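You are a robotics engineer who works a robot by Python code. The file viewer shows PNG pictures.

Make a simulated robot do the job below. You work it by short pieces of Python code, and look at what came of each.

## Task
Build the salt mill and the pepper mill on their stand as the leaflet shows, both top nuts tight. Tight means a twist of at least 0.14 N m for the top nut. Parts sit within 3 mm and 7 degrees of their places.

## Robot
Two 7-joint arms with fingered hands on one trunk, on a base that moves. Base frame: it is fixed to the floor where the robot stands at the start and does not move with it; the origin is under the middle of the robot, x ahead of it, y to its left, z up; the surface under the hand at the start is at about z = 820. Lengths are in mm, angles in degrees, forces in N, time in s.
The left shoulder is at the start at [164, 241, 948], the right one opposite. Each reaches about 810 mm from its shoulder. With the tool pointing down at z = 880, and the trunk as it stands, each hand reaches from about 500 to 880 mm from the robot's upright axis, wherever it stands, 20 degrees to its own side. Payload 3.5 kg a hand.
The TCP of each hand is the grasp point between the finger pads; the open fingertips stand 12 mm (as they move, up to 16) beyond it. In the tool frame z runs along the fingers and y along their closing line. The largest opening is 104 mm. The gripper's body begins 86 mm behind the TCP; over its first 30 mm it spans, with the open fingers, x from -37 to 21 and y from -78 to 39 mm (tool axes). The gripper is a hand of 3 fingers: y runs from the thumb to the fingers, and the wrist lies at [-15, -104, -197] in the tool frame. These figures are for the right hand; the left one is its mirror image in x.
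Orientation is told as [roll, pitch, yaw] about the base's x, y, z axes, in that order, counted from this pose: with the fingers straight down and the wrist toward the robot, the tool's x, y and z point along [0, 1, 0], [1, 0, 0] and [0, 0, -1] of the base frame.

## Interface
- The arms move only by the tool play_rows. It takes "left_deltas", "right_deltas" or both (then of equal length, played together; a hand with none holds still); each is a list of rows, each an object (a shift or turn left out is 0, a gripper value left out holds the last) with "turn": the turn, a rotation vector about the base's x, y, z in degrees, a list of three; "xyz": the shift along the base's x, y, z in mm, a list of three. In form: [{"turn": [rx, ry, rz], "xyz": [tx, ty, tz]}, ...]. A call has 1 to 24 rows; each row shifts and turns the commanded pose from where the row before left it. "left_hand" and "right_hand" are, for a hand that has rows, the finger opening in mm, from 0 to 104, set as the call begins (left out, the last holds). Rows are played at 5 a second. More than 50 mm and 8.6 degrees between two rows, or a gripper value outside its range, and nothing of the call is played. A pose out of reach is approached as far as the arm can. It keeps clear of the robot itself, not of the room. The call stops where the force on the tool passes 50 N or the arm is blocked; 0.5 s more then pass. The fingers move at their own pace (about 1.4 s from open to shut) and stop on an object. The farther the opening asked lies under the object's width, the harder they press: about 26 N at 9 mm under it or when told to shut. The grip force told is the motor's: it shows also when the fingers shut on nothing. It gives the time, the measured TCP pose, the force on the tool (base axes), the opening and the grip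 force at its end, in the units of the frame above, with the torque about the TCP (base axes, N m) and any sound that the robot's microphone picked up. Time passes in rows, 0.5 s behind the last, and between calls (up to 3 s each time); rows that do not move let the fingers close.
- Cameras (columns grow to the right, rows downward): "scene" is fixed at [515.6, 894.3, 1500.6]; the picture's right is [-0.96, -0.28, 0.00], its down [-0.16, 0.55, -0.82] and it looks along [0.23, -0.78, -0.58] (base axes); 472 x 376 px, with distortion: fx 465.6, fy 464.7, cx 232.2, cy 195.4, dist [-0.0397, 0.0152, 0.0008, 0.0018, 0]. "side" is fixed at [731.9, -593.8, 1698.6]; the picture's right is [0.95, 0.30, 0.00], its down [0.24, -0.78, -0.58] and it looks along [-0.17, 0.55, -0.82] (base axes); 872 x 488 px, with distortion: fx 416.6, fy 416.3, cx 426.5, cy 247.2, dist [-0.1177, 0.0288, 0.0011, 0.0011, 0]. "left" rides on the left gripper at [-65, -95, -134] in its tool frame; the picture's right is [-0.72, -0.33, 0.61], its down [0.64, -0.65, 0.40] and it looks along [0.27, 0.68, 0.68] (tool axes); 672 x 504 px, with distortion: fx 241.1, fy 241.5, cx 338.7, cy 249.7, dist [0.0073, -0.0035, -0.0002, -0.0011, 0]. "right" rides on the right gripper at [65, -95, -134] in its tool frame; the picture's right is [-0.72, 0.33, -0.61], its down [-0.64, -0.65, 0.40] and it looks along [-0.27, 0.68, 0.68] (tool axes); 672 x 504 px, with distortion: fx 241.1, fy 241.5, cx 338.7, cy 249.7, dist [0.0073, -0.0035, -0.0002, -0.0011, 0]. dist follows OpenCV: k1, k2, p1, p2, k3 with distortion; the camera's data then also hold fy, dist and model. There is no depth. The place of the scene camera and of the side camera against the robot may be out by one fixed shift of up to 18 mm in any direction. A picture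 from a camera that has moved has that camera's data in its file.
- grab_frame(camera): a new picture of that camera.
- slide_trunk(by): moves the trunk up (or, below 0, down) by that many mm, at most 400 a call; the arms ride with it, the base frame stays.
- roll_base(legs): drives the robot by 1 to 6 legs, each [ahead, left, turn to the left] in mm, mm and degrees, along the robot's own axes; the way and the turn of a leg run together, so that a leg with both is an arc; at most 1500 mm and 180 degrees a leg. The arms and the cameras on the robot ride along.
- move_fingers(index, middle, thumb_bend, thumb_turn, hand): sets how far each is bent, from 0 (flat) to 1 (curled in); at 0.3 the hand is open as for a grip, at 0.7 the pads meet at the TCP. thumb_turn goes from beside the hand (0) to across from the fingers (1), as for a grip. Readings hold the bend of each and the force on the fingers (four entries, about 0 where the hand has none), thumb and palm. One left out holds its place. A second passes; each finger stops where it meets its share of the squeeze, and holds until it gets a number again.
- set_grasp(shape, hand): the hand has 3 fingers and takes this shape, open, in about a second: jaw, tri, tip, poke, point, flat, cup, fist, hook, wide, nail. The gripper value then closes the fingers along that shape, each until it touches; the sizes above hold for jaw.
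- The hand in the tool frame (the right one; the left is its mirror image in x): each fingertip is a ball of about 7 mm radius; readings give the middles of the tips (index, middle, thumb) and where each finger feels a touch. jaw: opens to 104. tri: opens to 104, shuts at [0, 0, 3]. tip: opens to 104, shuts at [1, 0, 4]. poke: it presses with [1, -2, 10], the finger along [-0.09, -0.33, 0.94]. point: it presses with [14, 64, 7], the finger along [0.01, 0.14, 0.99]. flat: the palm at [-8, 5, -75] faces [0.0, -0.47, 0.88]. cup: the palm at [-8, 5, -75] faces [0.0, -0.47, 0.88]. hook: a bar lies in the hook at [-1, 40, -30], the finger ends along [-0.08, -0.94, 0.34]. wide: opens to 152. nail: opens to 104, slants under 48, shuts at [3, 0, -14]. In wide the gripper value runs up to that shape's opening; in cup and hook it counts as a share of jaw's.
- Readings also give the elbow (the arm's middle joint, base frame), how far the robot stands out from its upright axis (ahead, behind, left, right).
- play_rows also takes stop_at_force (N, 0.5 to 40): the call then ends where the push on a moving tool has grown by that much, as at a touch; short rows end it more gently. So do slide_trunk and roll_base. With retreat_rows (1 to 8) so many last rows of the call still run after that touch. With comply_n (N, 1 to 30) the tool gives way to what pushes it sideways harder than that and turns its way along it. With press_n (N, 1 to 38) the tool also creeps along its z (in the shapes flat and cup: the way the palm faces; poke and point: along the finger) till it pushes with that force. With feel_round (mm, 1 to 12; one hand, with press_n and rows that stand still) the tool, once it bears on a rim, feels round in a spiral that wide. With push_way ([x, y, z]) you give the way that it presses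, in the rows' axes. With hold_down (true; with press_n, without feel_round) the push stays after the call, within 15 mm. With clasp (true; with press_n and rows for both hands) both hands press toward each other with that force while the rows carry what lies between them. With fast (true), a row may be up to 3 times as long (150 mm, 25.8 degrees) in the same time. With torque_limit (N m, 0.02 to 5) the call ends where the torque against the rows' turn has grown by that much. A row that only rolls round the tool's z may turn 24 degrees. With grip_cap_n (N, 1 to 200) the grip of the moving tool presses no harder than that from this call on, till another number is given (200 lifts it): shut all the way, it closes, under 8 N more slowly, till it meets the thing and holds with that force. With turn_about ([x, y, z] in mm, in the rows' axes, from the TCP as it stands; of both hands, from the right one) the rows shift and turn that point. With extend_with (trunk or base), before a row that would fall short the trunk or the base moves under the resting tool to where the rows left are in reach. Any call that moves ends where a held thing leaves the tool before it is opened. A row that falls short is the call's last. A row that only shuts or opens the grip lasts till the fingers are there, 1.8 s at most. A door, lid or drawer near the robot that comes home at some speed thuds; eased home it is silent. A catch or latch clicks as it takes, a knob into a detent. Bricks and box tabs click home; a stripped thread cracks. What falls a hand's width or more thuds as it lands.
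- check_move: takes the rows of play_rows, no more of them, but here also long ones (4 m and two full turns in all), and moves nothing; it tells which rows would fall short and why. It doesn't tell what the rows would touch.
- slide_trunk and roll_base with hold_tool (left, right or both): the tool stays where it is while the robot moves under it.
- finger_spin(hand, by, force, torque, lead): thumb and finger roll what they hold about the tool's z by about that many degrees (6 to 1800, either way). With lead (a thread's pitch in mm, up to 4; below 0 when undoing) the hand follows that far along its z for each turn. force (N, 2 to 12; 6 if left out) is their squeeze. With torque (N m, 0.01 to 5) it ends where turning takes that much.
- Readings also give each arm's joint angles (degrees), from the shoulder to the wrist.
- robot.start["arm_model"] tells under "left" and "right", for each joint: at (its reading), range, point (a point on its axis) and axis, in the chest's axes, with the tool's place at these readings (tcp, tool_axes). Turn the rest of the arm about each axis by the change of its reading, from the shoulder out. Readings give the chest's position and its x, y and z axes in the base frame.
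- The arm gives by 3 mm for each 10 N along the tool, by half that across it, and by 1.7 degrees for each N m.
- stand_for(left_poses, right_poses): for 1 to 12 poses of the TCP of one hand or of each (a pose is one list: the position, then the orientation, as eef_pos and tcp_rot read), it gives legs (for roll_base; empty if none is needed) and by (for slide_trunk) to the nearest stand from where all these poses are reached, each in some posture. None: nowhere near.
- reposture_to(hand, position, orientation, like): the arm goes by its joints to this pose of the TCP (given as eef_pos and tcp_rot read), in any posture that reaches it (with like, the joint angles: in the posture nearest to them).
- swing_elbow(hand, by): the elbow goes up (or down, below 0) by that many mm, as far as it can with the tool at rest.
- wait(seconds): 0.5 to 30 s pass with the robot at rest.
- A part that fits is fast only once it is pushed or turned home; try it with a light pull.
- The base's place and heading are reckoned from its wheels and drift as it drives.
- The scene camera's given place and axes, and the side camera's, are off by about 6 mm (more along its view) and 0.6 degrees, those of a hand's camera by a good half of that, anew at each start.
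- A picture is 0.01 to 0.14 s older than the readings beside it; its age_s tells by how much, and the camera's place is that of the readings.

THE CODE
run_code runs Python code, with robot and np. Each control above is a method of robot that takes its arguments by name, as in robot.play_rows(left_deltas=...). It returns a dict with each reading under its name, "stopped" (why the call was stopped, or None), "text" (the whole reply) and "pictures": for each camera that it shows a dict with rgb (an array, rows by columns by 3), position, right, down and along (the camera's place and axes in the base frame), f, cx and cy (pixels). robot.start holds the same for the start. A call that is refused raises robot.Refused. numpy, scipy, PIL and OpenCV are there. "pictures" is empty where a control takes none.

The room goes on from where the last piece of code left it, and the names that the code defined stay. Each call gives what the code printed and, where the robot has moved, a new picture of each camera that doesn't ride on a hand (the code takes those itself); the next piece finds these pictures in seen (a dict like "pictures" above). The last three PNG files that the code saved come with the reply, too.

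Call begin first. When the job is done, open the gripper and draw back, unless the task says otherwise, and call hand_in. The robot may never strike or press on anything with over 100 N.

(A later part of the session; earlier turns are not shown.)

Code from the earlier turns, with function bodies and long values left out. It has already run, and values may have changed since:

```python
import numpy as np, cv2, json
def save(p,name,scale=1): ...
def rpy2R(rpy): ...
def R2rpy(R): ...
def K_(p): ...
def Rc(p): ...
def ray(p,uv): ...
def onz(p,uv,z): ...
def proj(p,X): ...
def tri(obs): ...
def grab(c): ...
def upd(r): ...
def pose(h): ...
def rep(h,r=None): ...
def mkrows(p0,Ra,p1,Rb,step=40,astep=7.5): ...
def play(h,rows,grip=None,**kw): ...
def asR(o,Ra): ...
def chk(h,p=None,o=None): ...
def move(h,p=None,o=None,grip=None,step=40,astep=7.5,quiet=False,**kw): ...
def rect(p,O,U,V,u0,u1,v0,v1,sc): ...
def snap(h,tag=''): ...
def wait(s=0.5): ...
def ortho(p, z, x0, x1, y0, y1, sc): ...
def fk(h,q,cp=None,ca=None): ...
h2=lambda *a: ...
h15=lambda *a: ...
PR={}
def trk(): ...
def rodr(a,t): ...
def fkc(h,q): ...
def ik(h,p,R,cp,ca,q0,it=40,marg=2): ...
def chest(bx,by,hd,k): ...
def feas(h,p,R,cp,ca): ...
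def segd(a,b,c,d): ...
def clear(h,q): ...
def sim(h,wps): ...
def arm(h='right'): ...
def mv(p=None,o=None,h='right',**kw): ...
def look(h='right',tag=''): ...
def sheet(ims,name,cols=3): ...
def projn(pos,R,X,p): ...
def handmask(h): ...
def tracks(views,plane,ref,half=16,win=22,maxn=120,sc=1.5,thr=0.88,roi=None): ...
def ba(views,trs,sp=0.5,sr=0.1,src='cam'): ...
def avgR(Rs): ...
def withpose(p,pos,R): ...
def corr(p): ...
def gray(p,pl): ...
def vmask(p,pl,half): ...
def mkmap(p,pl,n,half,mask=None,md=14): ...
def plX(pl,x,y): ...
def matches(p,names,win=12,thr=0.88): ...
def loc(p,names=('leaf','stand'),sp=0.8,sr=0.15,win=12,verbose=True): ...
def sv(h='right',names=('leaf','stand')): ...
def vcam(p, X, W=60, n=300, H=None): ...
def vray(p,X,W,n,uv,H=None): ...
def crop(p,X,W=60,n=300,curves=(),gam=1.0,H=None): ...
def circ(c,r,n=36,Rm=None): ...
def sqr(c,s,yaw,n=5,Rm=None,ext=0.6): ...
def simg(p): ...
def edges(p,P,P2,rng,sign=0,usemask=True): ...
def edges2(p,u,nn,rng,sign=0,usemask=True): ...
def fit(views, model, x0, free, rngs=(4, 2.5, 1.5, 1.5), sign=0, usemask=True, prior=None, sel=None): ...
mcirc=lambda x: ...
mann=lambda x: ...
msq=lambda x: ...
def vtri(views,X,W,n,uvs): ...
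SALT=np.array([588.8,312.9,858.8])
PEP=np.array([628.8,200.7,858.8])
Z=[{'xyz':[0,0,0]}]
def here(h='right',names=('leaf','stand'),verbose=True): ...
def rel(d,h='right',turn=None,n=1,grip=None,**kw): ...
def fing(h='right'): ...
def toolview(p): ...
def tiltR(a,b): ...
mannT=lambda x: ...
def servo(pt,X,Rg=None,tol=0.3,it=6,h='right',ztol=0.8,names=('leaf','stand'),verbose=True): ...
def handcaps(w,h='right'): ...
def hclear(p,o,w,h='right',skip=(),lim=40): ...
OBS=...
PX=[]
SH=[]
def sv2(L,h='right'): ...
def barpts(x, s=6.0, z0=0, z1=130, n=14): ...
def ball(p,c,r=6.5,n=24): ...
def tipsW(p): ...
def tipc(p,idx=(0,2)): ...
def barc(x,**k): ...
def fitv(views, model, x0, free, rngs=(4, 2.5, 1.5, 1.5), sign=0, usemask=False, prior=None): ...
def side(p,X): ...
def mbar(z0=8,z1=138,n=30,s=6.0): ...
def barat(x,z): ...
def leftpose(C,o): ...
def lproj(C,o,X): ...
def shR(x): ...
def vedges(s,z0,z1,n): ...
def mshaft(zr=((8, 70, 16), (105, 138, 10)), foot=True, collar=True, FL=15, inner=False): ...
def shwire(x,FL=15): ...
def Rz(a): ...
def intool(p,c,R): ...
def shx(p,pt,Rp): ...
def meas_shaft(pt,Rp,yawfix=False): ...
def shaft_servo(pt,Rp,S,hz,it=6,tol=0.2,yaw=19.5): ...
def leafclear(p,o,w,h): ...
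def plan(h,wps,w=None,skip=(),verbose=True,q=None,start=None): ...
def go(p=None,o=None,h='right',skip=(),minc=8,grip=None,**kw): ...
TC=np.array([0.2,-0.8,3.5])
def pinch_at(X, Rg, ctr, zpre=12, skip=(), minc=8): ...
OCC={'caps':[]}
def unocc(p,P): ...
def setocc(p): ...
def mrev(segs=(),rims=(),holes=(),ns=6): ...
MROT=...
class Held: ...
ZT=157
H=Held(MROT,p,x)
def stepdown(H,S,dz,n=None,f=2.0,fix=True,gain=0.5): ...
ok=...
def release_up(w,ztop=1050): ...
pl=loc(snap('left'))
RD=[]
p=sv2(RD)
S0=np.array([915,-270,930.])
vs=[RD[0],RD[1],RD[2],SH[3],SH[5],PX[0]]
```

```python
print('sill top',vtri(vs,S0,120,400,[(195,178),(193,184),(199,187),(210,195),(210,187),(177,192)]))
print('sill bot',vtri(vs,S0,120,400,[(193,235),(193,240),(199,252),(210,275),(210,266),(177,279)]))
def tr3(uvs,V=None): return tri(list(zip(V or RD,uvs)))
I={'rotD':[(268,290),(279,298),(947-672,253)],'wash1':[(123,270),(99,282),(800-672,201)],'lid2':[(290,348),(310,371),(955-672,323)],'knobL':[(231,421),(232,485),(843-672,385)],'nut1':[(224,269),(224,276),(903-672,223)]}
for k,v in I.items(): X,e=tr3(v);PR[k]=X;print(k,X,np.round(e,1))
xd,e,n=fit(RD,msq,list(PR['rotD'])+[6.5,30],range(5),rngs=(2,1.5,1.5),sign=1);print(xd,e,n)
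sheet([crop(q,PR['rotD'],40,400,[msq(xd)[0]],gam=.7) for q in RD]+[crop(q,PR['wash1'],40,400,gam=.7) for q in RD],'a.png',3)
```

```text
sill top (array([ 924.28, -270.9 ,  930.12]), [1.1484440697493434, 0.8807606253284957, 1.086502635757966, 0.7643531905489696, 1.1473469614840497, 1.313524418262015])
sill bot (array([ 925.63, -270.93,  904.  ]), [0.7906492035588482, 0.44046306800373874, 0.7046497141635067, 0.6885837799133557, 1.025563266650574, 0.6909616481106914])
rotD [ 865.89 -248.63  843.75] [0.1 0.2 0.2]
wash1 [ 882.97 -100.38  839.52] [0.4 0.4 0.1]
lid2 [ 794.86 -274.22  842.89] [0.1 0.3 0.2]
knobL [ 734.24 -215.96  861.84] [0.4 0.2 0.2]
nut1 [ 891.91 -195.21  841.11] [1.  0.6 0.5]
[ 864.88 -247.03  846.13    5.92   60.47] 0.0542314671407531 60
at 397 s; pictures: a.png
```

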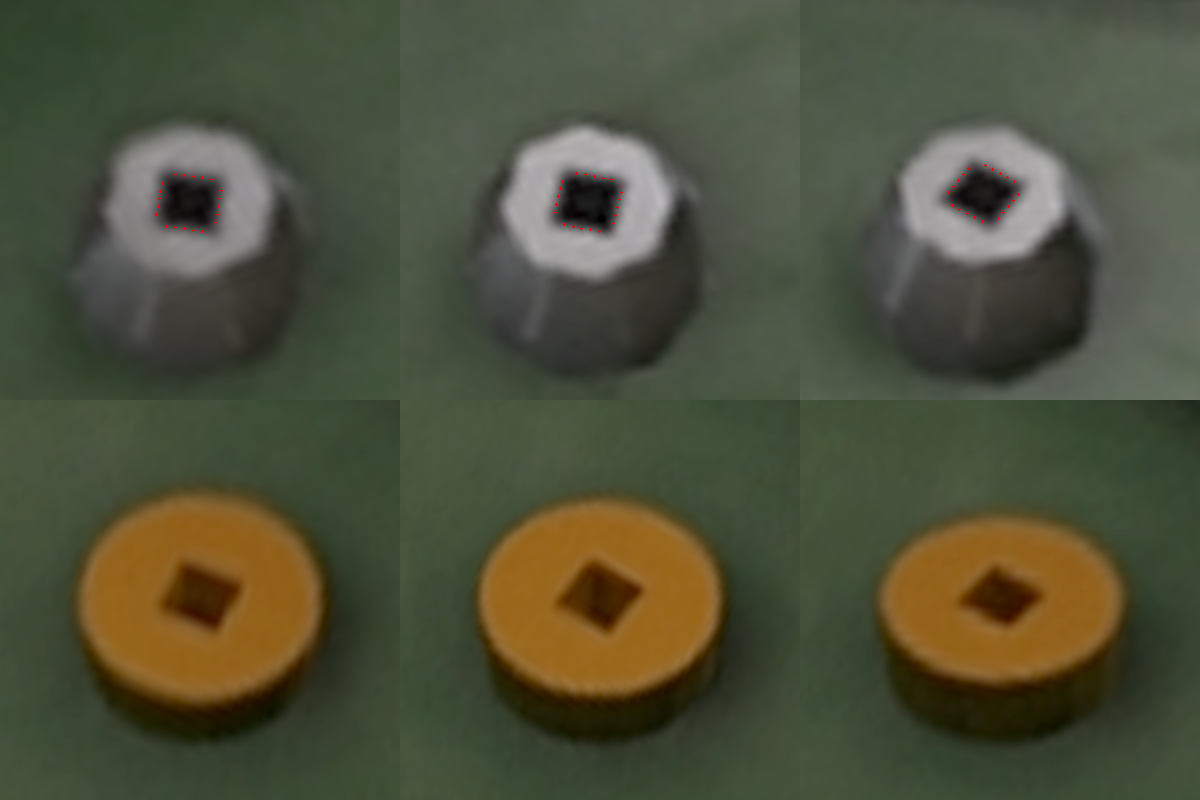

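```python
for k in [k for k in OBS if k.startswith('sill')]: del OBS[k]
for k,y in enumerate(range(-283,-500,-12)): OBS[f'sill{k}']=(936+0.116*(y+271),y,930,12)
OBS.update({'rotD':(865,-247,846,12),'wash1':(883,-100,840,12),'lid2':(795,-274,843,24),'knobL':(734,-216,862,25),'nut1':(890,-195,845,12)})
Rg=rpy2R([25,0,-35]);X=np.array([864.9,-247.0,837])
print(hclear(X-Rg@TC,Rg,38))
p=pinch_at(X,Rg,TC,zpre=5,skip=('rotD',))
x,e,n=fit([p],msq,np.r_[X[:2],846,6.2,60.5],[0,1],rngs=(3,2,1.5,1.5),sign=1,usemask=False);off=x[:3]-(p['tv']+p['Rv']@TC);print(x,e,n,'off',off)
sheet([p['rgb'],crop(p,x[:3],70,504,[msq(x)[0],tipc(p)])],'a.png',2)
```

```text
{'bodyD': (29, 8), 'nut1': (37, 4), 'rotD': (3, 4), 'lid2': (17, 5), 'sill0': (20, 1), 'sill1': (24, 1), 'sill2': (29, 1), 'sill3': (35, 3)}
go right [864.5, -246.9, 862.6] [25.2, -0.2, -35.1] F=[-0.6, -0.3, -0.3] clr=20 elbow=[449.4, -328.5, 1071.3] w=37.9
go right [863.8, -248.0, 846.4] [24.8, 0.0, -35.0] F=[-0.2, 0.3, 0.3] clr=20 elbow=[454.5, -321.8, 1070.1] w=37.9
[ 864.6  -246.72  846.      6.2    60.5 ] 0.07519347978245919 20 off [ 0.12 -0.28  2.73]
at 399 s; pictures: scene, side, a.png
```

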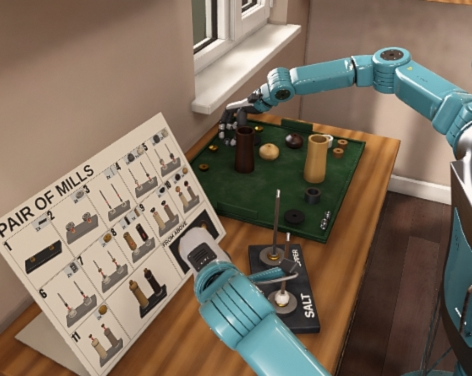

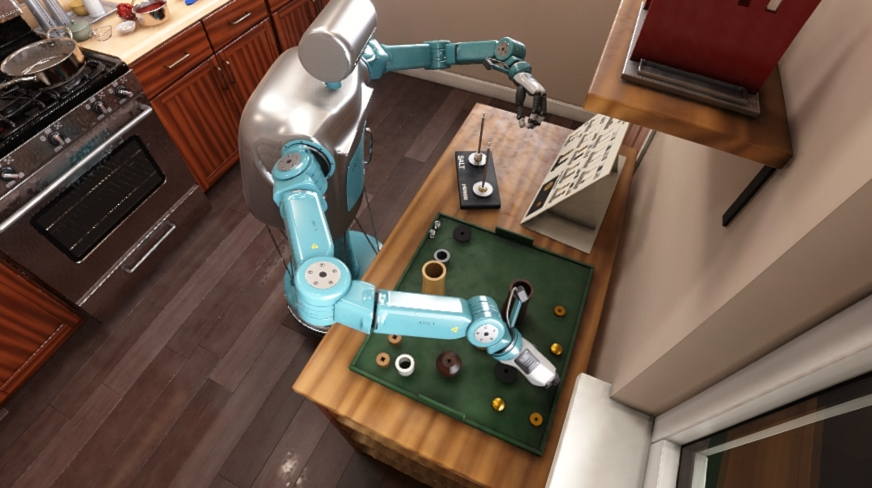

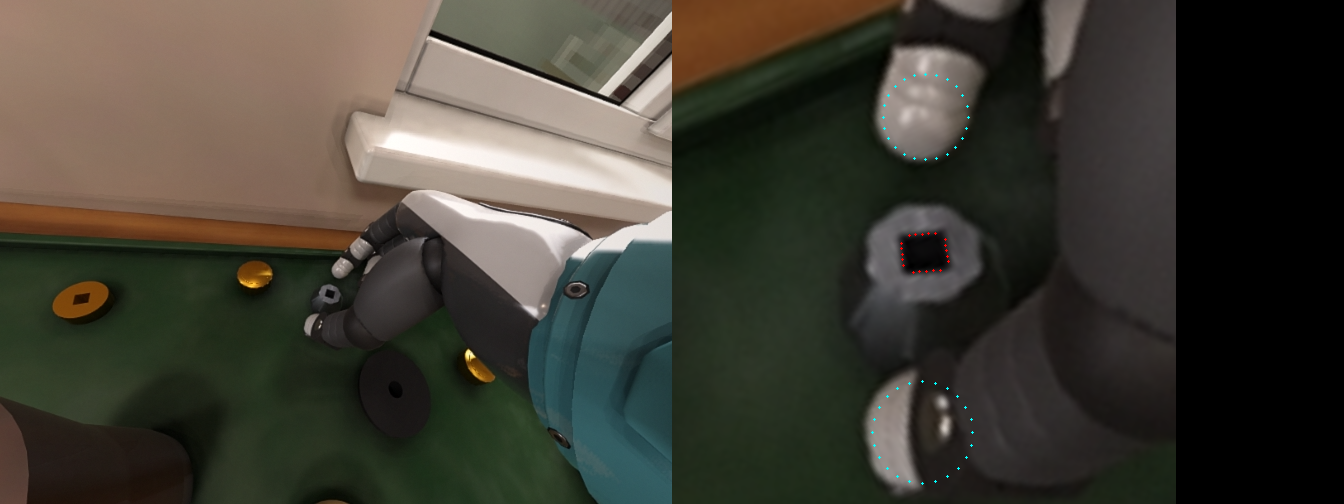

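```python
def floor_pinch(dz=9,cap=7,up=0.3,lat=(0,0),w=0,nclose=9):
    r=rel([lat[0],lat[1],-dz],n=6,stop_at_force=2.5);rep('right');fing()
    rel([0,0,up])
    play('right',Z*nclose,w,grip_cap_n=cap);fing()
    pa=here(verbose=False)
    rel([0,0,15],n=5);fing();pb=here(verbose=False)
    return pa,pb
rel([0,0,0],turn=Rz(-35)@[0,-2,0])
pa,pb=floor_pinch(10,7)
wait(2);pc=here(verbose=False);fing()
sheet([crop(q,q['tv']+q['Rv']@TC,50,450,gam=.7) for q in (pa,pb,pc)],'a.png',3)
```

```text
t=401.2 right pos=[863.6, -249.8, 840.2] rot=[25.0, -1.7, -34.9] F=[0.1, -0.2, -0.3] T=[-0.03, -0.03, 0.0] w=38.1 gf=0.1 stop=stopped in row 5 (right hand): the force on the tool changed by as much as was asked; the commanded pose now lies on the row's line, as far along as the tool got
w 38.1 gf 0.1 ff [0.1, 0.1, 0.0, 0.0, 0.3, 0.0] tips [[-0.5, 26.5, 4.1], [-8.5, -4.4, -47.3], [0.4, -26.8, 3.3]] []
w 18.0 gf 7.5 ff [6.1, 0.0, 0.1, 0.0, 6.0, 0.1] tips [[0.0, 15.7, 4.4], [-9.3, -2.7, -57.6], [1.0, -17.1, 3.1]] ['right_touch: [[-0.9, 10.8, 6.2], -, [-0.7, -11.8, 5.0]]']
w 0.0 gf 0.0 ff [0.0, 0.0, 0.1, 0.0, 0.0, 0.0] tips [[1.2, 7.0, 4.1], [-9.4, -4.2, -46.8], [-0.7, -8.4, 2.6]] []
w 0.0 gf 6.6 ff [0.1, 0.0, 0.0, 0.1, 0.0, 0.0] tips [[2.4, 3.0, 4.1], [-9.5, -2.6, -58.6], [-0.4, -6.0, 3.1]] []
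at 409 s; pictures: scene, side, a.png
```

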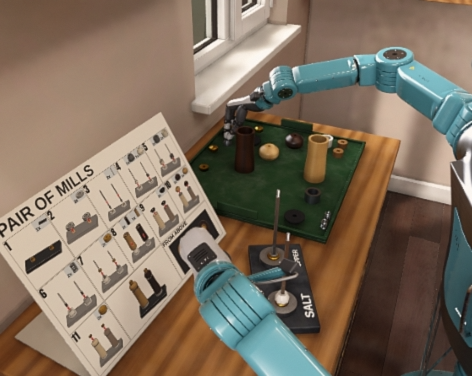

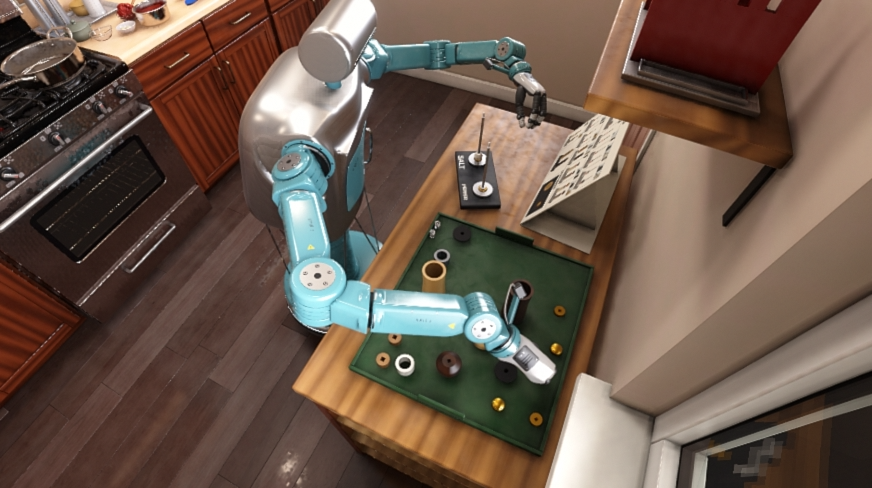

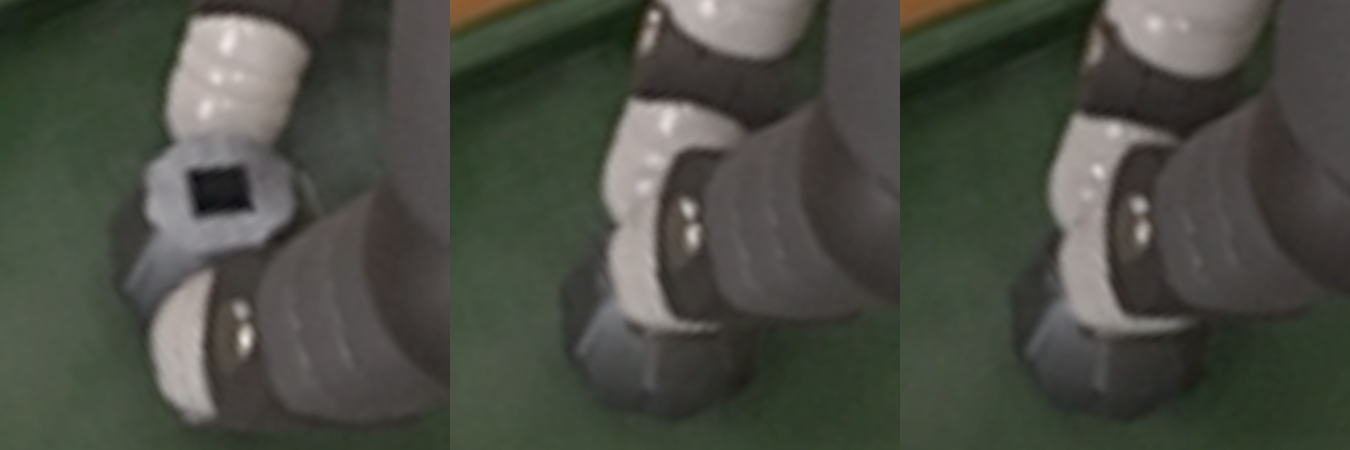

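```python
rel([0,0,10]);play('right',Z*5,38,grip_cap_n=200)
Rg=rpy2R([25,-1.5,-35])
go(X+[0,0,25]+Rz(-35)@[0,-20,0]-Rg@TC,Rg,skip=('rotD',));p=here(verbose=False)
x,e,n=fit([p],msq,np.r_[X[:2],846,6.2,60.5],[0,1,4],rngs=(4,3,2,1.5),sign=1,usemask=False);print(x,e,n)
sheet([crop(p,x[:3],50,450,[msq(x)[0]],gam=.7)],'a.png',3)
```

```text
go right [852.4, -264.2, 865.0] [25.0, -1.8, -34.9] F=[-0.3, -0.4, 0.6] clr=18 elbow=[434.2, -336.4, 1067.0] w=37.7
[ 863.94 -246.6   846.      6.2    64.37] 0.07040651761078495 20
at 413 s; pictures: scene, side, a.png
```

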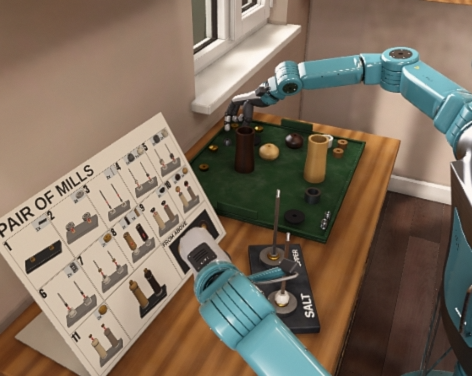

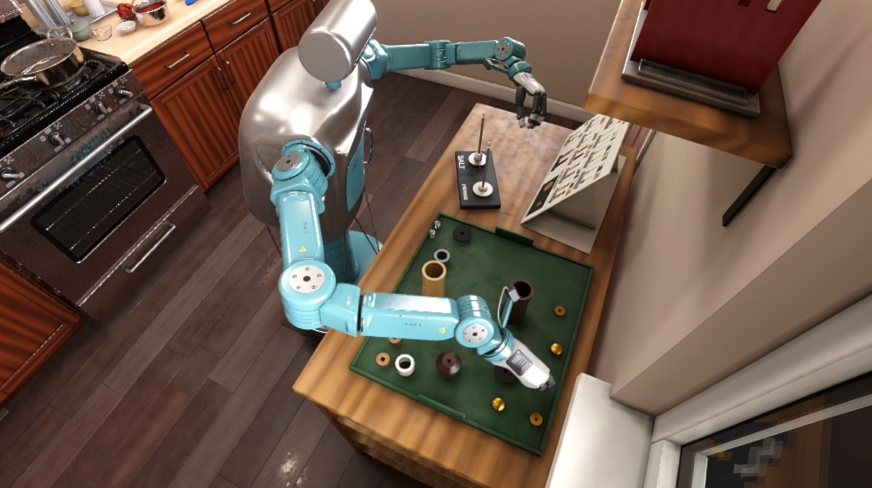

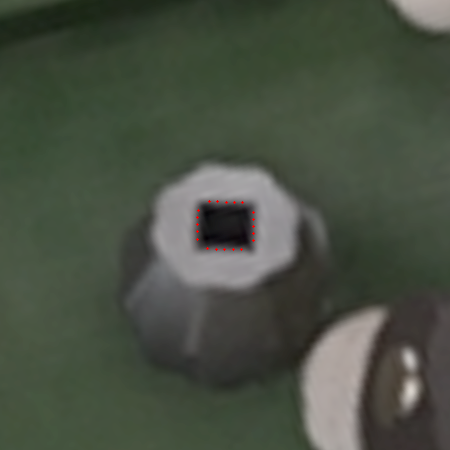

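```python
X=np.r_[x[:2],837]
p=pinch_at(X,Rg,TC,zpre=4,skip=('rotD',))
x,e,n=fit([p],msq,np.r_[X[:2],846,6.2,64],[0,1],rngs=(3,2,1.5,1.5),sign=1,usemask=False);off=x[:3]-(p['tv']+p['Rv']@TC);print('off',off)
rel([off[0]*.7,off[1]*.7,-1],grip=30);play('right',Z*2)
r=play('right',Z*8,press_n=5,push_way=[0,0,-1]);rep('right');fing()
r=play('right',Z*8,0,press_n=5,push_way=[0,0,-1],grip_cap_n=8);rep('right');fing()
pa=here(verbose=False)
sheet([crop(q,q['tv']+q['Rv']@TC,50,450,gam=.7) for q in (pa,)],'a.png',3)
```

```text
go right [863.3, -249.5, 861.9] [24.9, -1.1, -35.0] F=[0.5, 0.2, 0.1] clr=22 elbow=[447.3, -325.9, 1068.7] w=37.7
go right [864.2, -247.4, 843.1] [25.2, -1.5, -35.0] F=[-0.2, -0.6, 0.2] clr=19 elbow=[448.5, -326.1, 1062.8] w=37.7
off [-0.42 -0.84  5.13]
t=418.9 right pos=[862.1, -246.7, 840.6] rot=[25.5, -1.3, -34.9] F=[-1.3, 0.5, 6.5] T=[0.11, 0.13, 0.0] w=29.4 gf=0.0 stop=None
w 29.4 gf 0.0 ff [0.0, 0.1, 0.0, 0.0, 6.0, 0.1] tips [[-0.6, 22.2, 4.2], [-9.5, -4.0, -47.1], [-0.2, -23.0, 4.9]] ['right_touch: [-, -, [-6.5, -24.8, 12.0]]']
t=421.3 right pos=[862.7, -247.5, 842.0] rot=[25.6, -1.4, -35.0] F=[-1.8, 1.0, 4.8] T=[0.04, 0.04, 0.03] w=21.9 gf=7.9 stop=None
w 21.9 gf 7.9 ff [5.2, 0.0, 0.0, 0.0, 9.0, 0.0] tips [[0.7, 15.5, 3.1], [-8.7, -3.4, -57.6], [1.0, -16.6, 2.5]] ['right_touch: [[-0.1, 12.0, 5.4], -, [-0.6, -14.2, 7.7]]']
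at 422 s; pictures: scene, side, a.png
```

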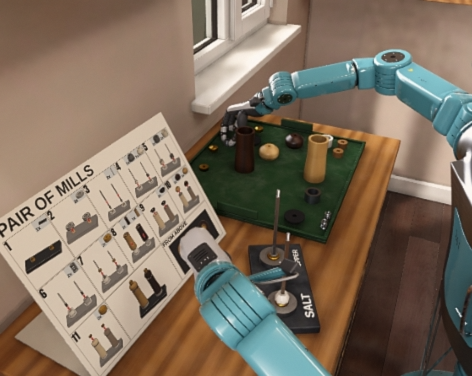

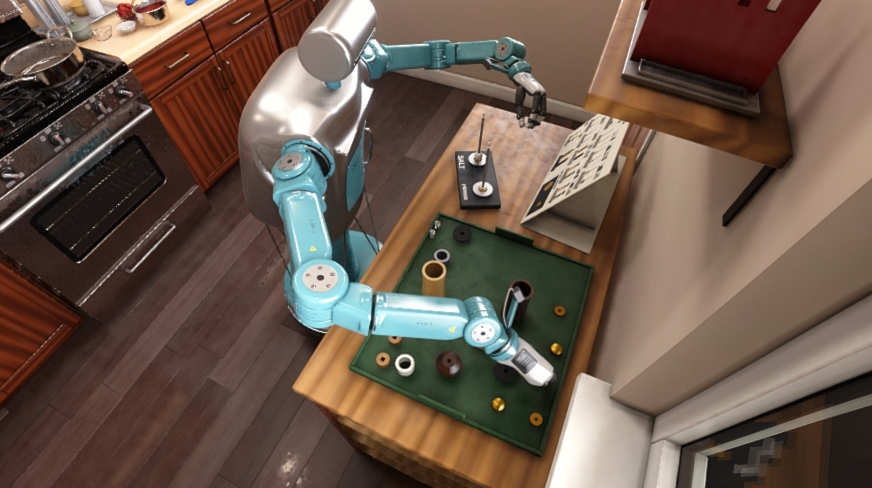

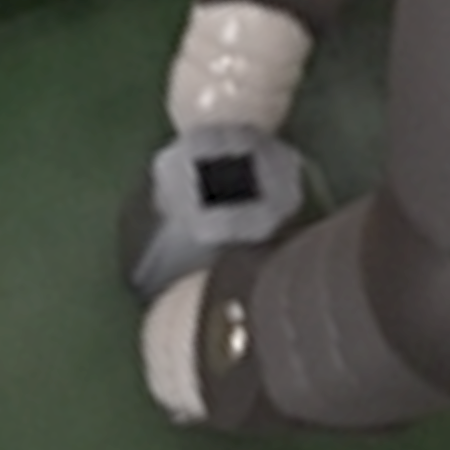

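```python
play('right',Z*4,38,grip_cap_n=200);rel([0,0,45],n=3)
go(X+[-25,0,65]-Rg@TC,Rg,skip=('rotD',))
upd(robot.set_grasp(shape='nail',hand='right'));play('right',Z*10,36);play('right',Z*3);fing()
NC=np.array([1.3,-0.8,-14.2])
Rg=rpy2R([20,0,-35])
go(X+[0,0,25]+Rz(-35)@[0,-22,0]-Rg@NC,Rg,skip=('rotD',));p=here(verbose=False)
x,e,n=fit([p],msq,np.r_[X[:2],846,6.2,64],[0,1,4],rngs=(4,3,2,1.5),sign=1,usemask=False);print(x,e,n)
print(hclear(X-Rg@NC,Rg,50))
sheet([p['rgb'],crop(p,x[:3]+[0,0,10],100,504,[msq(x)[0],tipc(p)],gam=.7)],'a.png',3)
```

```text
go right [837.8, -248.6, 905.9] [24.9, -1.6, -35.0] F=[0.0, 0.3, 0.0] clr=35 elbow=[421.6, -343.6, 1073.1] w=38.5
w 36.1 gf 0.0 ff [0.1, 0.1, 0.1, 0.0, 0.0, 0.0] tips [[1.8, 24.8, -13.0], [-9.1, -3.7, -47.0], [1.1, -26.1, -14.7]] []
go right [855.2, -262.2, 847.4] [19.7, 0.0, -34.9] F=[-0.1, -0.5, -0.2] clr=12 elbow=[453.6, -327.4, 1070.3] w=36.1
[ 863.63 -246.12  846.      6.2    64.99] 0.03313540570497327 20
{'bodyD': (8, 8), 'nut1': (35, 4), 'rotD': (10, 2), 'lid2': (13, 5), 'sill0': (15, 1), 'sill1': (20, 1), 'sill2': (27, 3), 'sill3': (32, 3), 'sill4': (39, 3)}
at 432 s; pictures: scene, side, a.png
```

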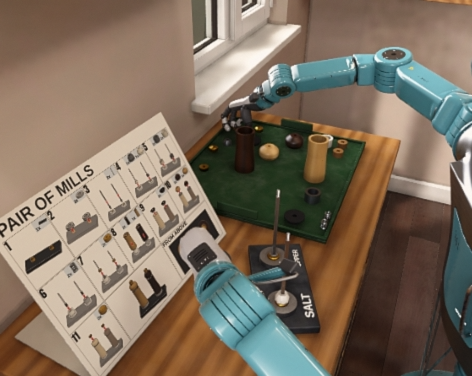

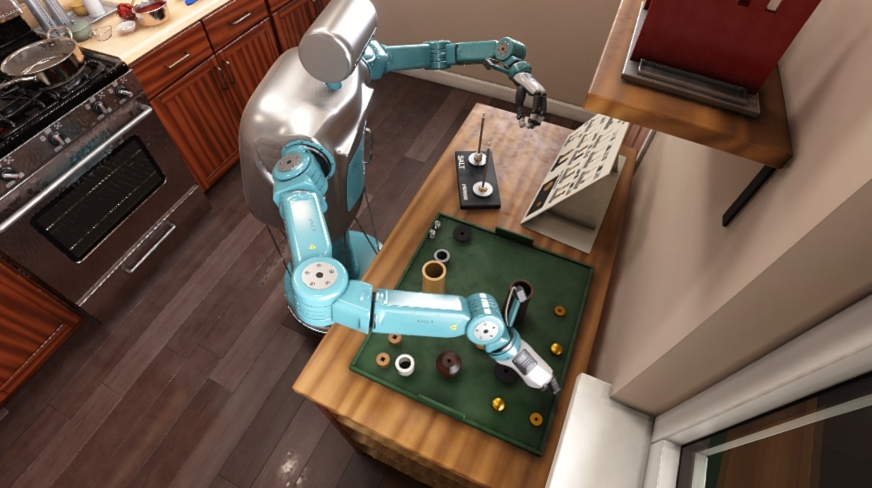

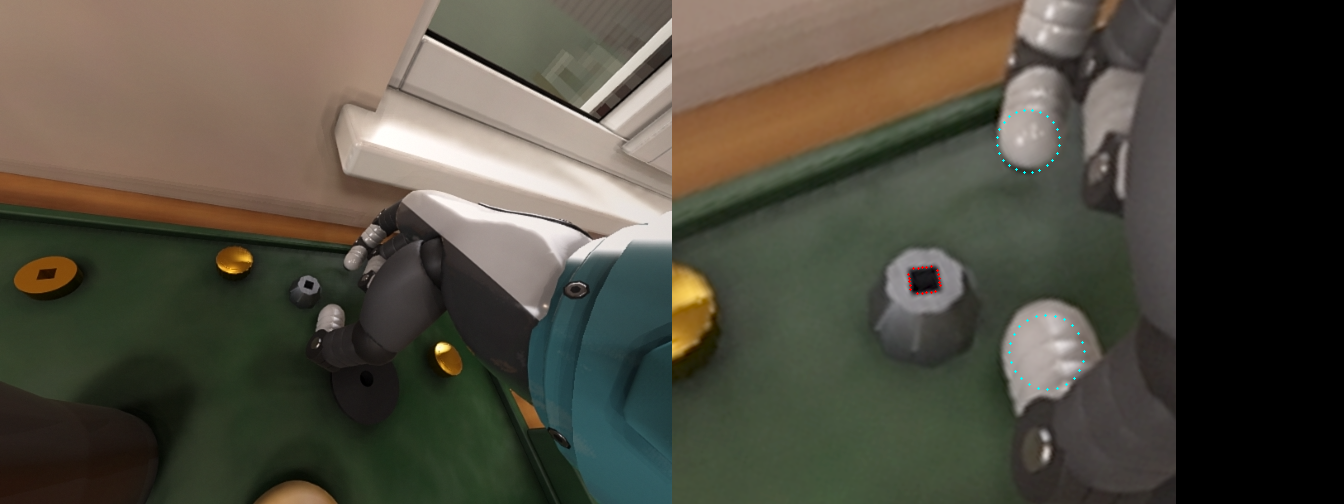

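```python
X=np.r_[x[:2],837];Rg=rpy2R([20,0,-24]);print(hclear(X-Rg@NC,Rg,50))
p=pinch_at(X,Rg,NC,zpre=5,skip=('rotD',))
x,e,n=fit([p],msq,np.r_[X[:2],846,6.2,65],[0,1],rngs=(3,2,1.5,1.5),sign=1,usemask=False);off=x[:3]-(p['tv']+p['Rv']@NC);print('off',off)
rel([off[0]*.7,off[1]*.7,-0.5])
r=play('right',Z*8,press_n=3,push_way=[0,0,-1]);rep('right');fing()
p1=here(verbose=False)
r=play('right',Z*9,0,press_n=3,push_way=[0,0,-1],grip_cap_n=6);rep('right');fing()
pa=here(verbose=False)
sheet([crop(q,q['tv']+q['Rv']@NC,60,450,gam=.7) for q in (p1,pa)],'a.png',3)
```

```text
{'bodyD': (14, 8), 'nut1': (31, 0), 'rotD': (10, 2), 'lid2': (7, 5), 'sill0': (16, 1), 'sill1': (19, 3), 'sill2': (23, 3), 'sill3': (30, 3), 'sill4': (38, 3)}
go right [863.4, -244.7, 847.8] [20.0, 0.1, -23.7] F=[0.4, -0.4, -0.4] clr=19 elbow=[462.9, -317.2, 1065.3] w=36.1
go right [867.3, -242.4, 827.2] [20.0, 0.1, -24.4] F=[0.1, 0.3, 0.2] clr=11 elbow=[465.2, -316.4, 1060.2] w=36.1
off [-1.1  -1.2   4.58]
t=437.2 right pos=[865.3, -242.0, 820.6] rot=[20.0, 0.0, -24.4] F=[0.2, -0.5, 3.1] T=[0.0, 0.03, 0.05] w=36.1 gf=0.1 stop=None
w 36.1 gf 0.1 ff [0.7, 0.0, 0.0, 0.2, 2.8, 0.0] tips [[1.8, 24.8, -13.0], [-9.1, -3.7, -47.0], [1.1, -26.1, -14.7]] ['right_touch: [[1.2, 46.7, -15.0], -, [-2.9, -27.6, -7.9]]']
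t=439.8 right pos=[865.0, -241.9, 820.5] rot=[20.0, 0.0, -24.4] F=[-1.4, 0.7, 2.4] T=[0.05, 0.05, -0.03] w=18.9 gf=5.4 stop=None
w 18.9 gf 5.4 ff [7.2, 0.0, 0.0, 0.1, 9.6, 0.1] tips [[3.0, 15.7, -12.6], [-8.4, -2.8, -57.2], [2.6, -19.3, -15.5]] ['right_touch: [[0.1, 10.7, -10.0], -, [-0.4, -14.7, -11.0]]']
at 440 s; pictures: scene, side, a.png
```

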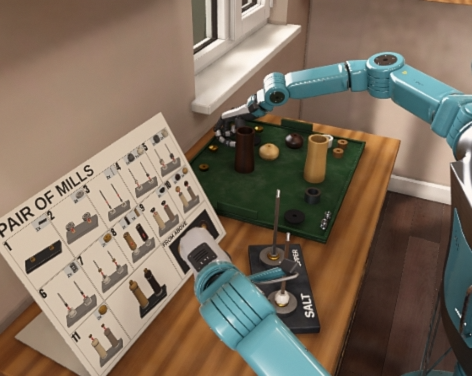

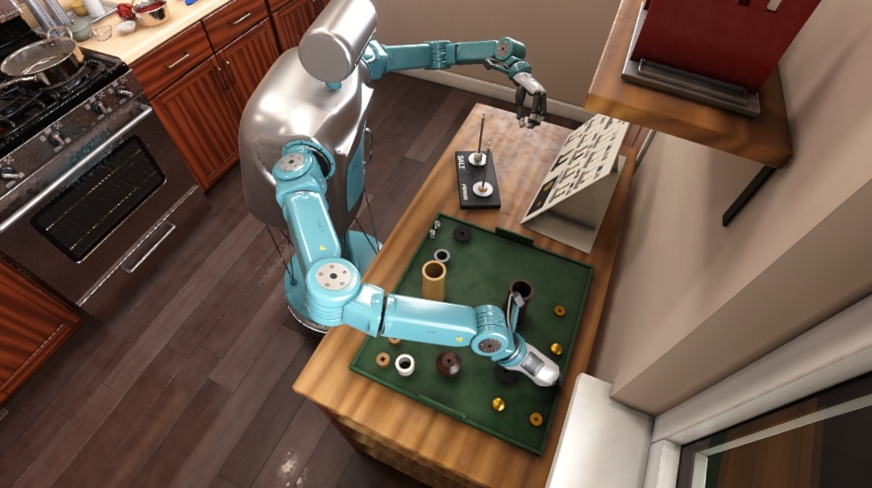

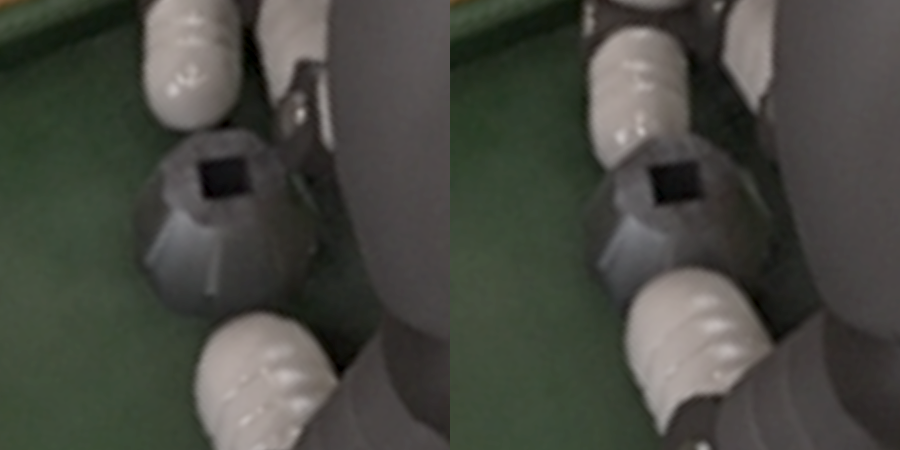

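```python
rel([0,0,16],n=4);rep('right');fing();pb=here(verbose=False)
wait(3);fing();pc=here(verbose=False)
sheet([crop(q,q['tv']+q['Rv']@NC,60,450,gam=.7) for q in (pa,pb,pc)],'a.png',3)
```

```text
t=441.4 right pos=[866.2, -242.6, 835.8] rot=[20.0, -0.1, -24.4] F=[-0.1, -0.2, -0.6] T=[-0.03, 0.02, 0.01] w=18.8 gf=2.9 stop=None
w 18.8 gf 2.9 ff [3.8, 0.1, 0.0, 0.1, 3.7, 0.1] tips [[3.0, 15.7, -12.6], [-9.0, -3.5, -54.6], [2.1, -20.1, -14.8]] ['right_touch: [[0.6, 11.3, -11.9], -, [-0.4, -14.0, -14.5]]']
w 18.8 gf 3.3 ff [3.8, 0.0, 0.0, 0.0, 3.6, 0.0] tips [[3.0, 15.7, -12.6], [-9.0, -3.5, -54.6], [2.1, -20.1, -14.8]] ['right_touch: [[2.0, 11.1, -12.7], -, [0.1, -14.0, -13.7]]']
at 445 s; pictures: scene, side, a.png
```

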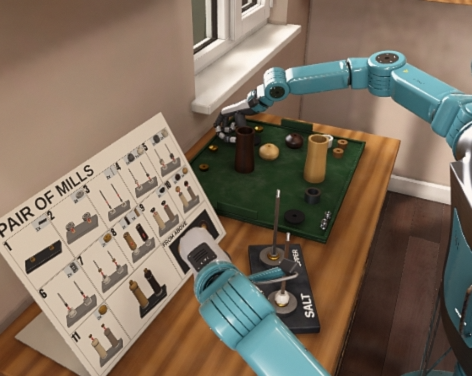

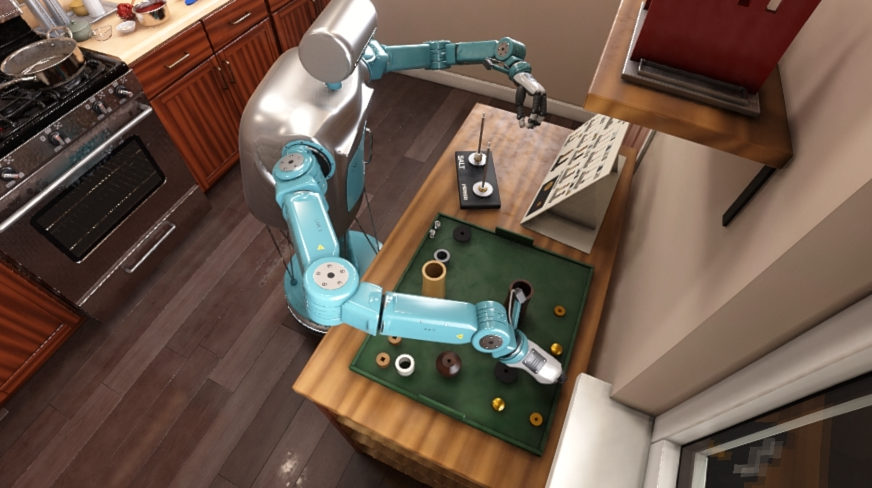

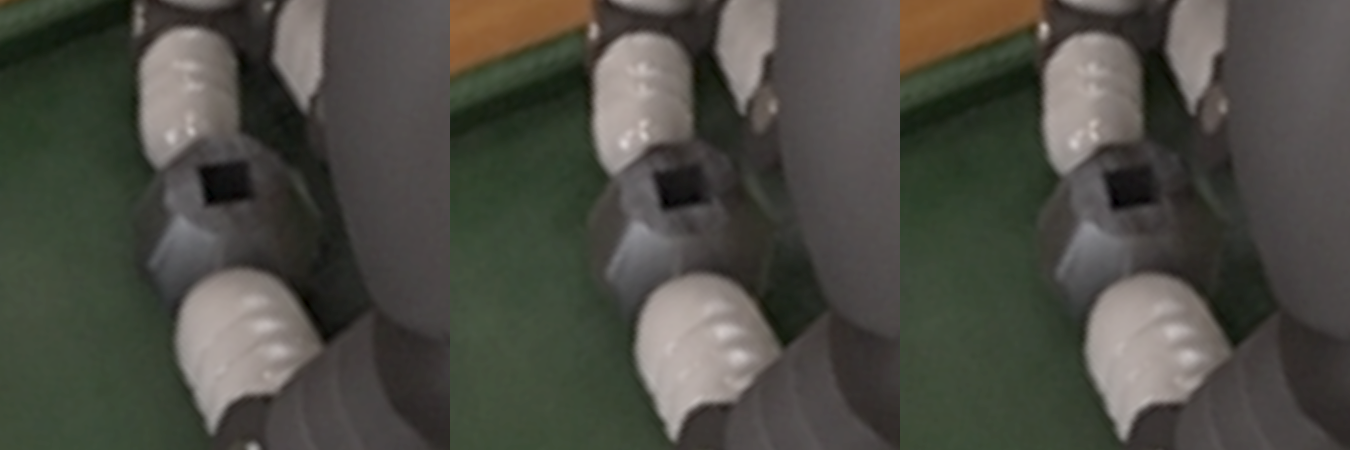

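```python
del OBS['rotD']
C,o=[622,362,1070],[-30,-25,-32];P_,R_=leftpose(C,o);print(P_,lproj(C,o,[PEP+[0,0,165],PEP+[0,0,100],PEP]).round().tolist());LHIGHP=(P_,R_)
go(P_,R_,h='left')
go([855,-242,880],None,step=12);go([820,-230,1000],[20,0,-20],step=15);fing()
go([740,-30,1040],[20,0,0],step=18,astep=3);fing()
go([640,150,1042],[20,0,20],step=18,astep=3)
Rg=rpy2R([20,0,20]);go(PEP+[0,0,ZT+32]-Rg@NC,Rg,step=12);fing()
p=here();pl=here('left')
sheet([p['rgb'],pl['rgb']],'b.png',2)
sheet([crop(q,PEP+[0,0,185],70,600,gam=.8) for q in (p,pl)],'a.png',2)
```

```text
[742.58 274.03 975.52] [[583.0, 178.0], [574.0, 290.0], [566.0, 403.0]]
go left [742.7, 273.4, 976.2] [-30.1, -25.1, -32.0] F=[0.2, -0.5, 0.2] clr=51 elbow=[427.1, 564.8, 975.1] w=10.3
go right [854.9, -241.2, 880.2] [20.0, -0.1, -24.4] F=[0.2, 0.1, -0.4] clr=24 elbow=[452.4, -326.7, 1070.9] w=18.8
go right [819.7, -230.3, 1001.2] [20.2, 0.2, -19.8] F=[-0.1, 0.2, -1.1] clr=36 elbow=[431.7, -334.4, 1100.1] w=18.9
w 18.9 gf 2.6 ff [3.6, 0.0, 0.1, 0.0, 3.4, 0.0] tips [[2.5, 15.3, -13.1], [-8.8, -4.0, -53.5], [2.0, -19.9, -13.9]] ['right_touch: [[0.8, 9.7, -12.2], -, [1.0, -14.3, -14.3]]']
go right [740.9, -31.8, 1039.8] [20.1, 0.0, -0.1] F=[-0.7, -0.4, -0.7] clr=54 elbow=[457.5, -308.4, 1129.5] w=19.1
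w 19.1 gf 3.1 ff [3.5, 0.0, 0.0, 0.0, 3.2, 0.0] tips [[3.4, 14.8, -14.1], [-8.8, -4.0, -53.5], [2.0, -19.9, -13.9]] ['right_touch: [[1.1, 9.5, -11.9], -, [0.6, -13.9, -12.9]]']
go right [638.5, 150.3, 1042.2] [20.0, -0.2, 19.9] F=[-0.2, -0.3, 0.3] clr=36 elbow=[509.6, -229.7, 1167.9] w=20.4
go right [629.7, 205.2, 1034.6] [20.0, -0.1, 19.9] F=[-0.4, 0.1, -0.6] clr=8 elbow=[523.9, -184.3, 1184.2] w=20.4
w 20.4 gf 2.3 ff [2.6, 0.1, 0.1, 0.0, 2.6, 0.0] tips [[2.8, 16.4, -14.0], [-8.8, -4.0, -53.5], [3.2, -20.4, -15.7]] ['right_touch: [[2.5, 11.3, -13.5], -, [1.2, -13.3, -14.5]]']
loc {'leaf': (18, 0.09), 'stand': (20, 0.06)} tcp [ 629.72  205.37 1033.83] rpy [19.98 -0.1  20.03] d [ 0.03 -0.09 -1.06]
loc {'leaf': (34, 0.16), 'stand': (1, 0.22)} tcp [743.2  272.17 975.97] rpy [-29.95 -24.97 -32.07] d [ 0.24 -1.85 -0.08]
at 458 s; pictures: scene, side, b.png, a.png
```

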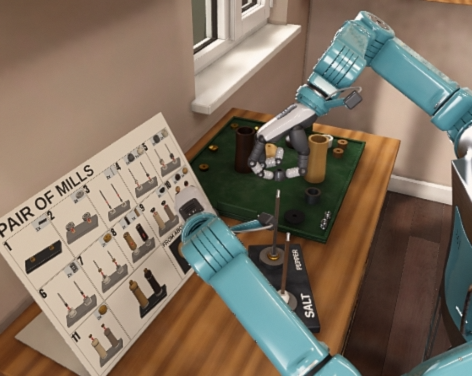

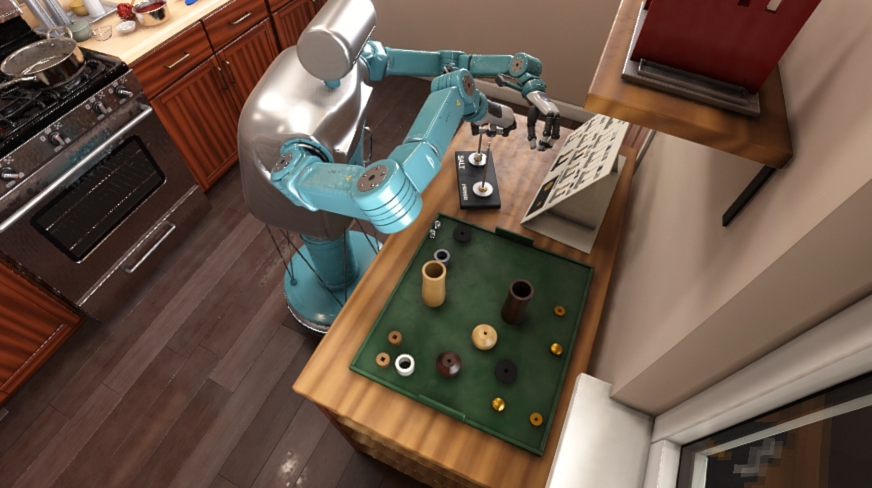

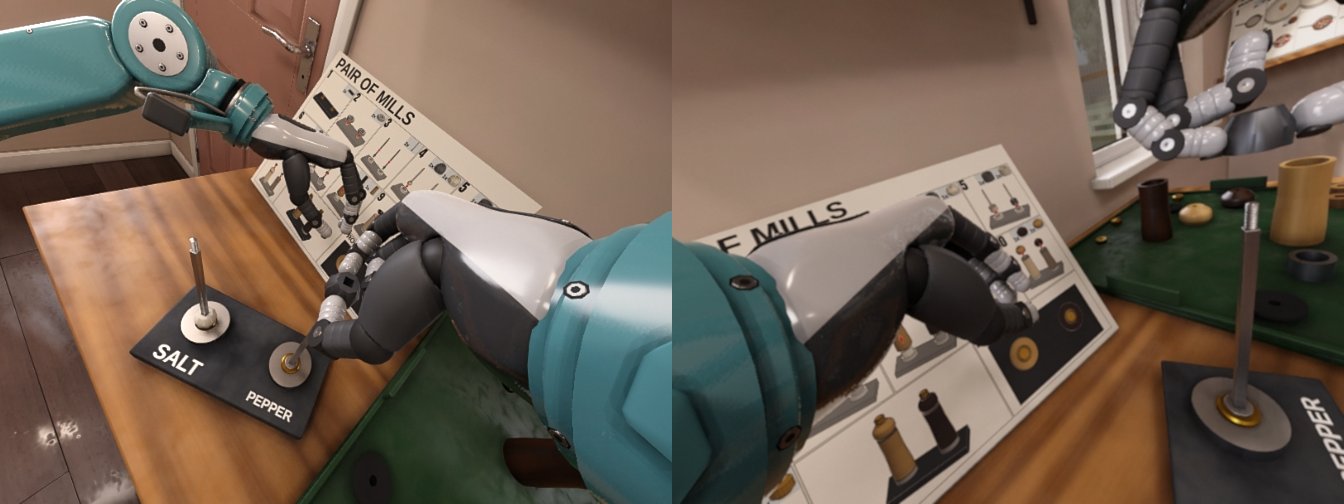

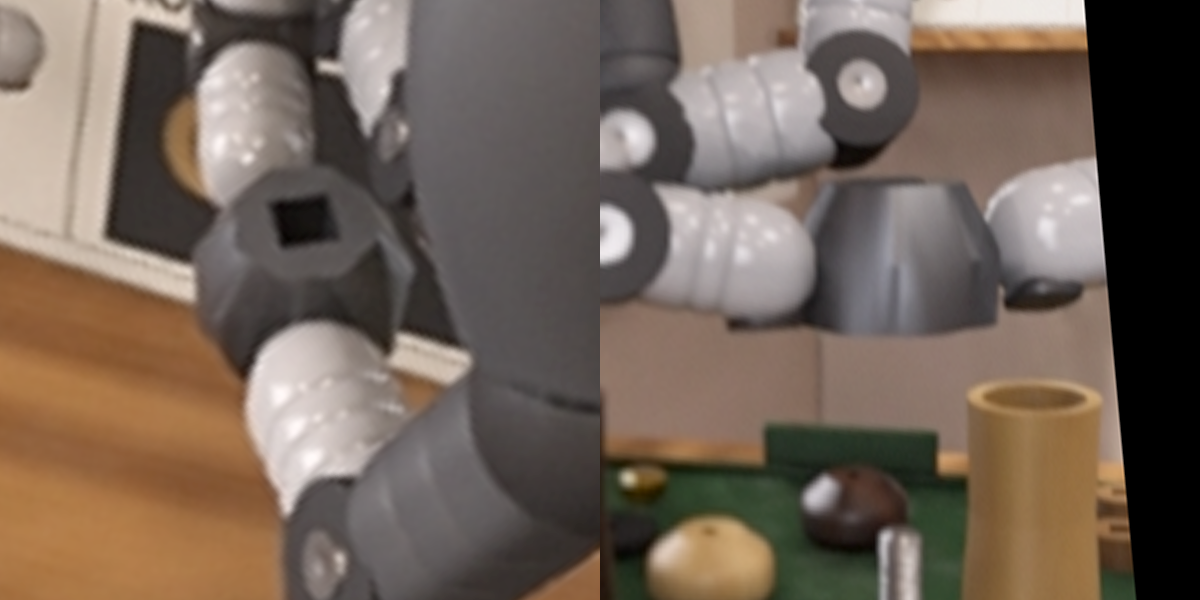

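```python
_setocc=setocc
def setocc(p):
    t=[np.array(a,float) for a in p['tips']]
    if t[0][2]>-6: return _setocc(p)
    W_=lambda v:p['tv']+p['Rv']@np.array(v,float)
    k=t[2]+[0,-26,0];C=[(t[2],k,8.5),(k,[2,-42,-50],11),([2,-40,-55],[3,-32,-85],15),(t[0],t[0]+[0,24,-4],7.5)]
    OCC['caps']=[(W_(a),W_(b),r) for a,b,r in C]
setocc(p)
c0,e=vtri([p,pl],PEP+[0,0,185],70,600,[(302,221),(288,181)]);print(c0,e)
x,e,n=fitv([p,pl],MROT,np.r_[c0+[0,0,-16],0,0,20],range(6),rngs=(3,2,1.5,1.5));print(x,e,n)
H=Held(MROT,p,x)
H.servo(PEP+[0,0,ZT+10],it=1)
H.servo(PEP+[0,0,ZT+3],it=4);H.show(dz=3,gam=.8);fing()
```

```text
[ 629.99  200.64 1057.54] [0.24852546194913372, 0.24852546194911232]
[ 628.95  200.76 1041.81    4.     -2.17   22.32] 0.15 92
  0 [ 628.95  200.67 1041.86    4.09   -2.16   22.48] 0.13 91 err [ -0.15   0.03 -16.06] rot [-1.3  -2.31 -2.98]
  1 [ 628.79  200.68 1024.69   -2.33   -1.36   19.35] 0.19 97 err [0.01 0.02 1.11] rot [-0.78  1.33  0.15]
  0 [ 628.49  200.64 1024.77   -1.06   -1.03   19.27] 0.15 95 err [ 0.31  0.06 -5.97] rot [-0.59  0.61  0.23]
  1 [ 628.96  200.8  1019.05   -2.44   -1.44   19.02] 0.17 95 err [-0.16 -0.1  -0.25] rot [-0.83  1.39  0.47]
  2 [ 628.61  200.31 1018.85    1.06    0.96   19.14] 0.14 93 err [ 0.19  0.39 -0.05] rot [ 0.55 -0.61  0.36]
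  3 [ 629.76  200.81 1018.74    0.03    0.9    19.13] 0.14 91 err [-0.96 -0.11  0.06] rot [ 0.51 -0.01  0.37]
  4 [ 628.65  200.37 1018.61    0.77    0.97   19.28] 0.12 91 err [0.15 0.33 0.19] rot [ 0.56 -0.44  0.22]
w 20.4 gf 3.2 ff [2.7, 0.1, 0.0, 0.0, 2.5, 0.0] tips [[2.8, 16.4, -14.0], [-8.8, -4.0, -53.5], [3.2, -20.4, -15.7]] ['right_touch: [[2.4, 11.1, -14.6], -, [1.7, -12.9, -14.1]]']
at 465 s; pictures: scene, side, a.png
```

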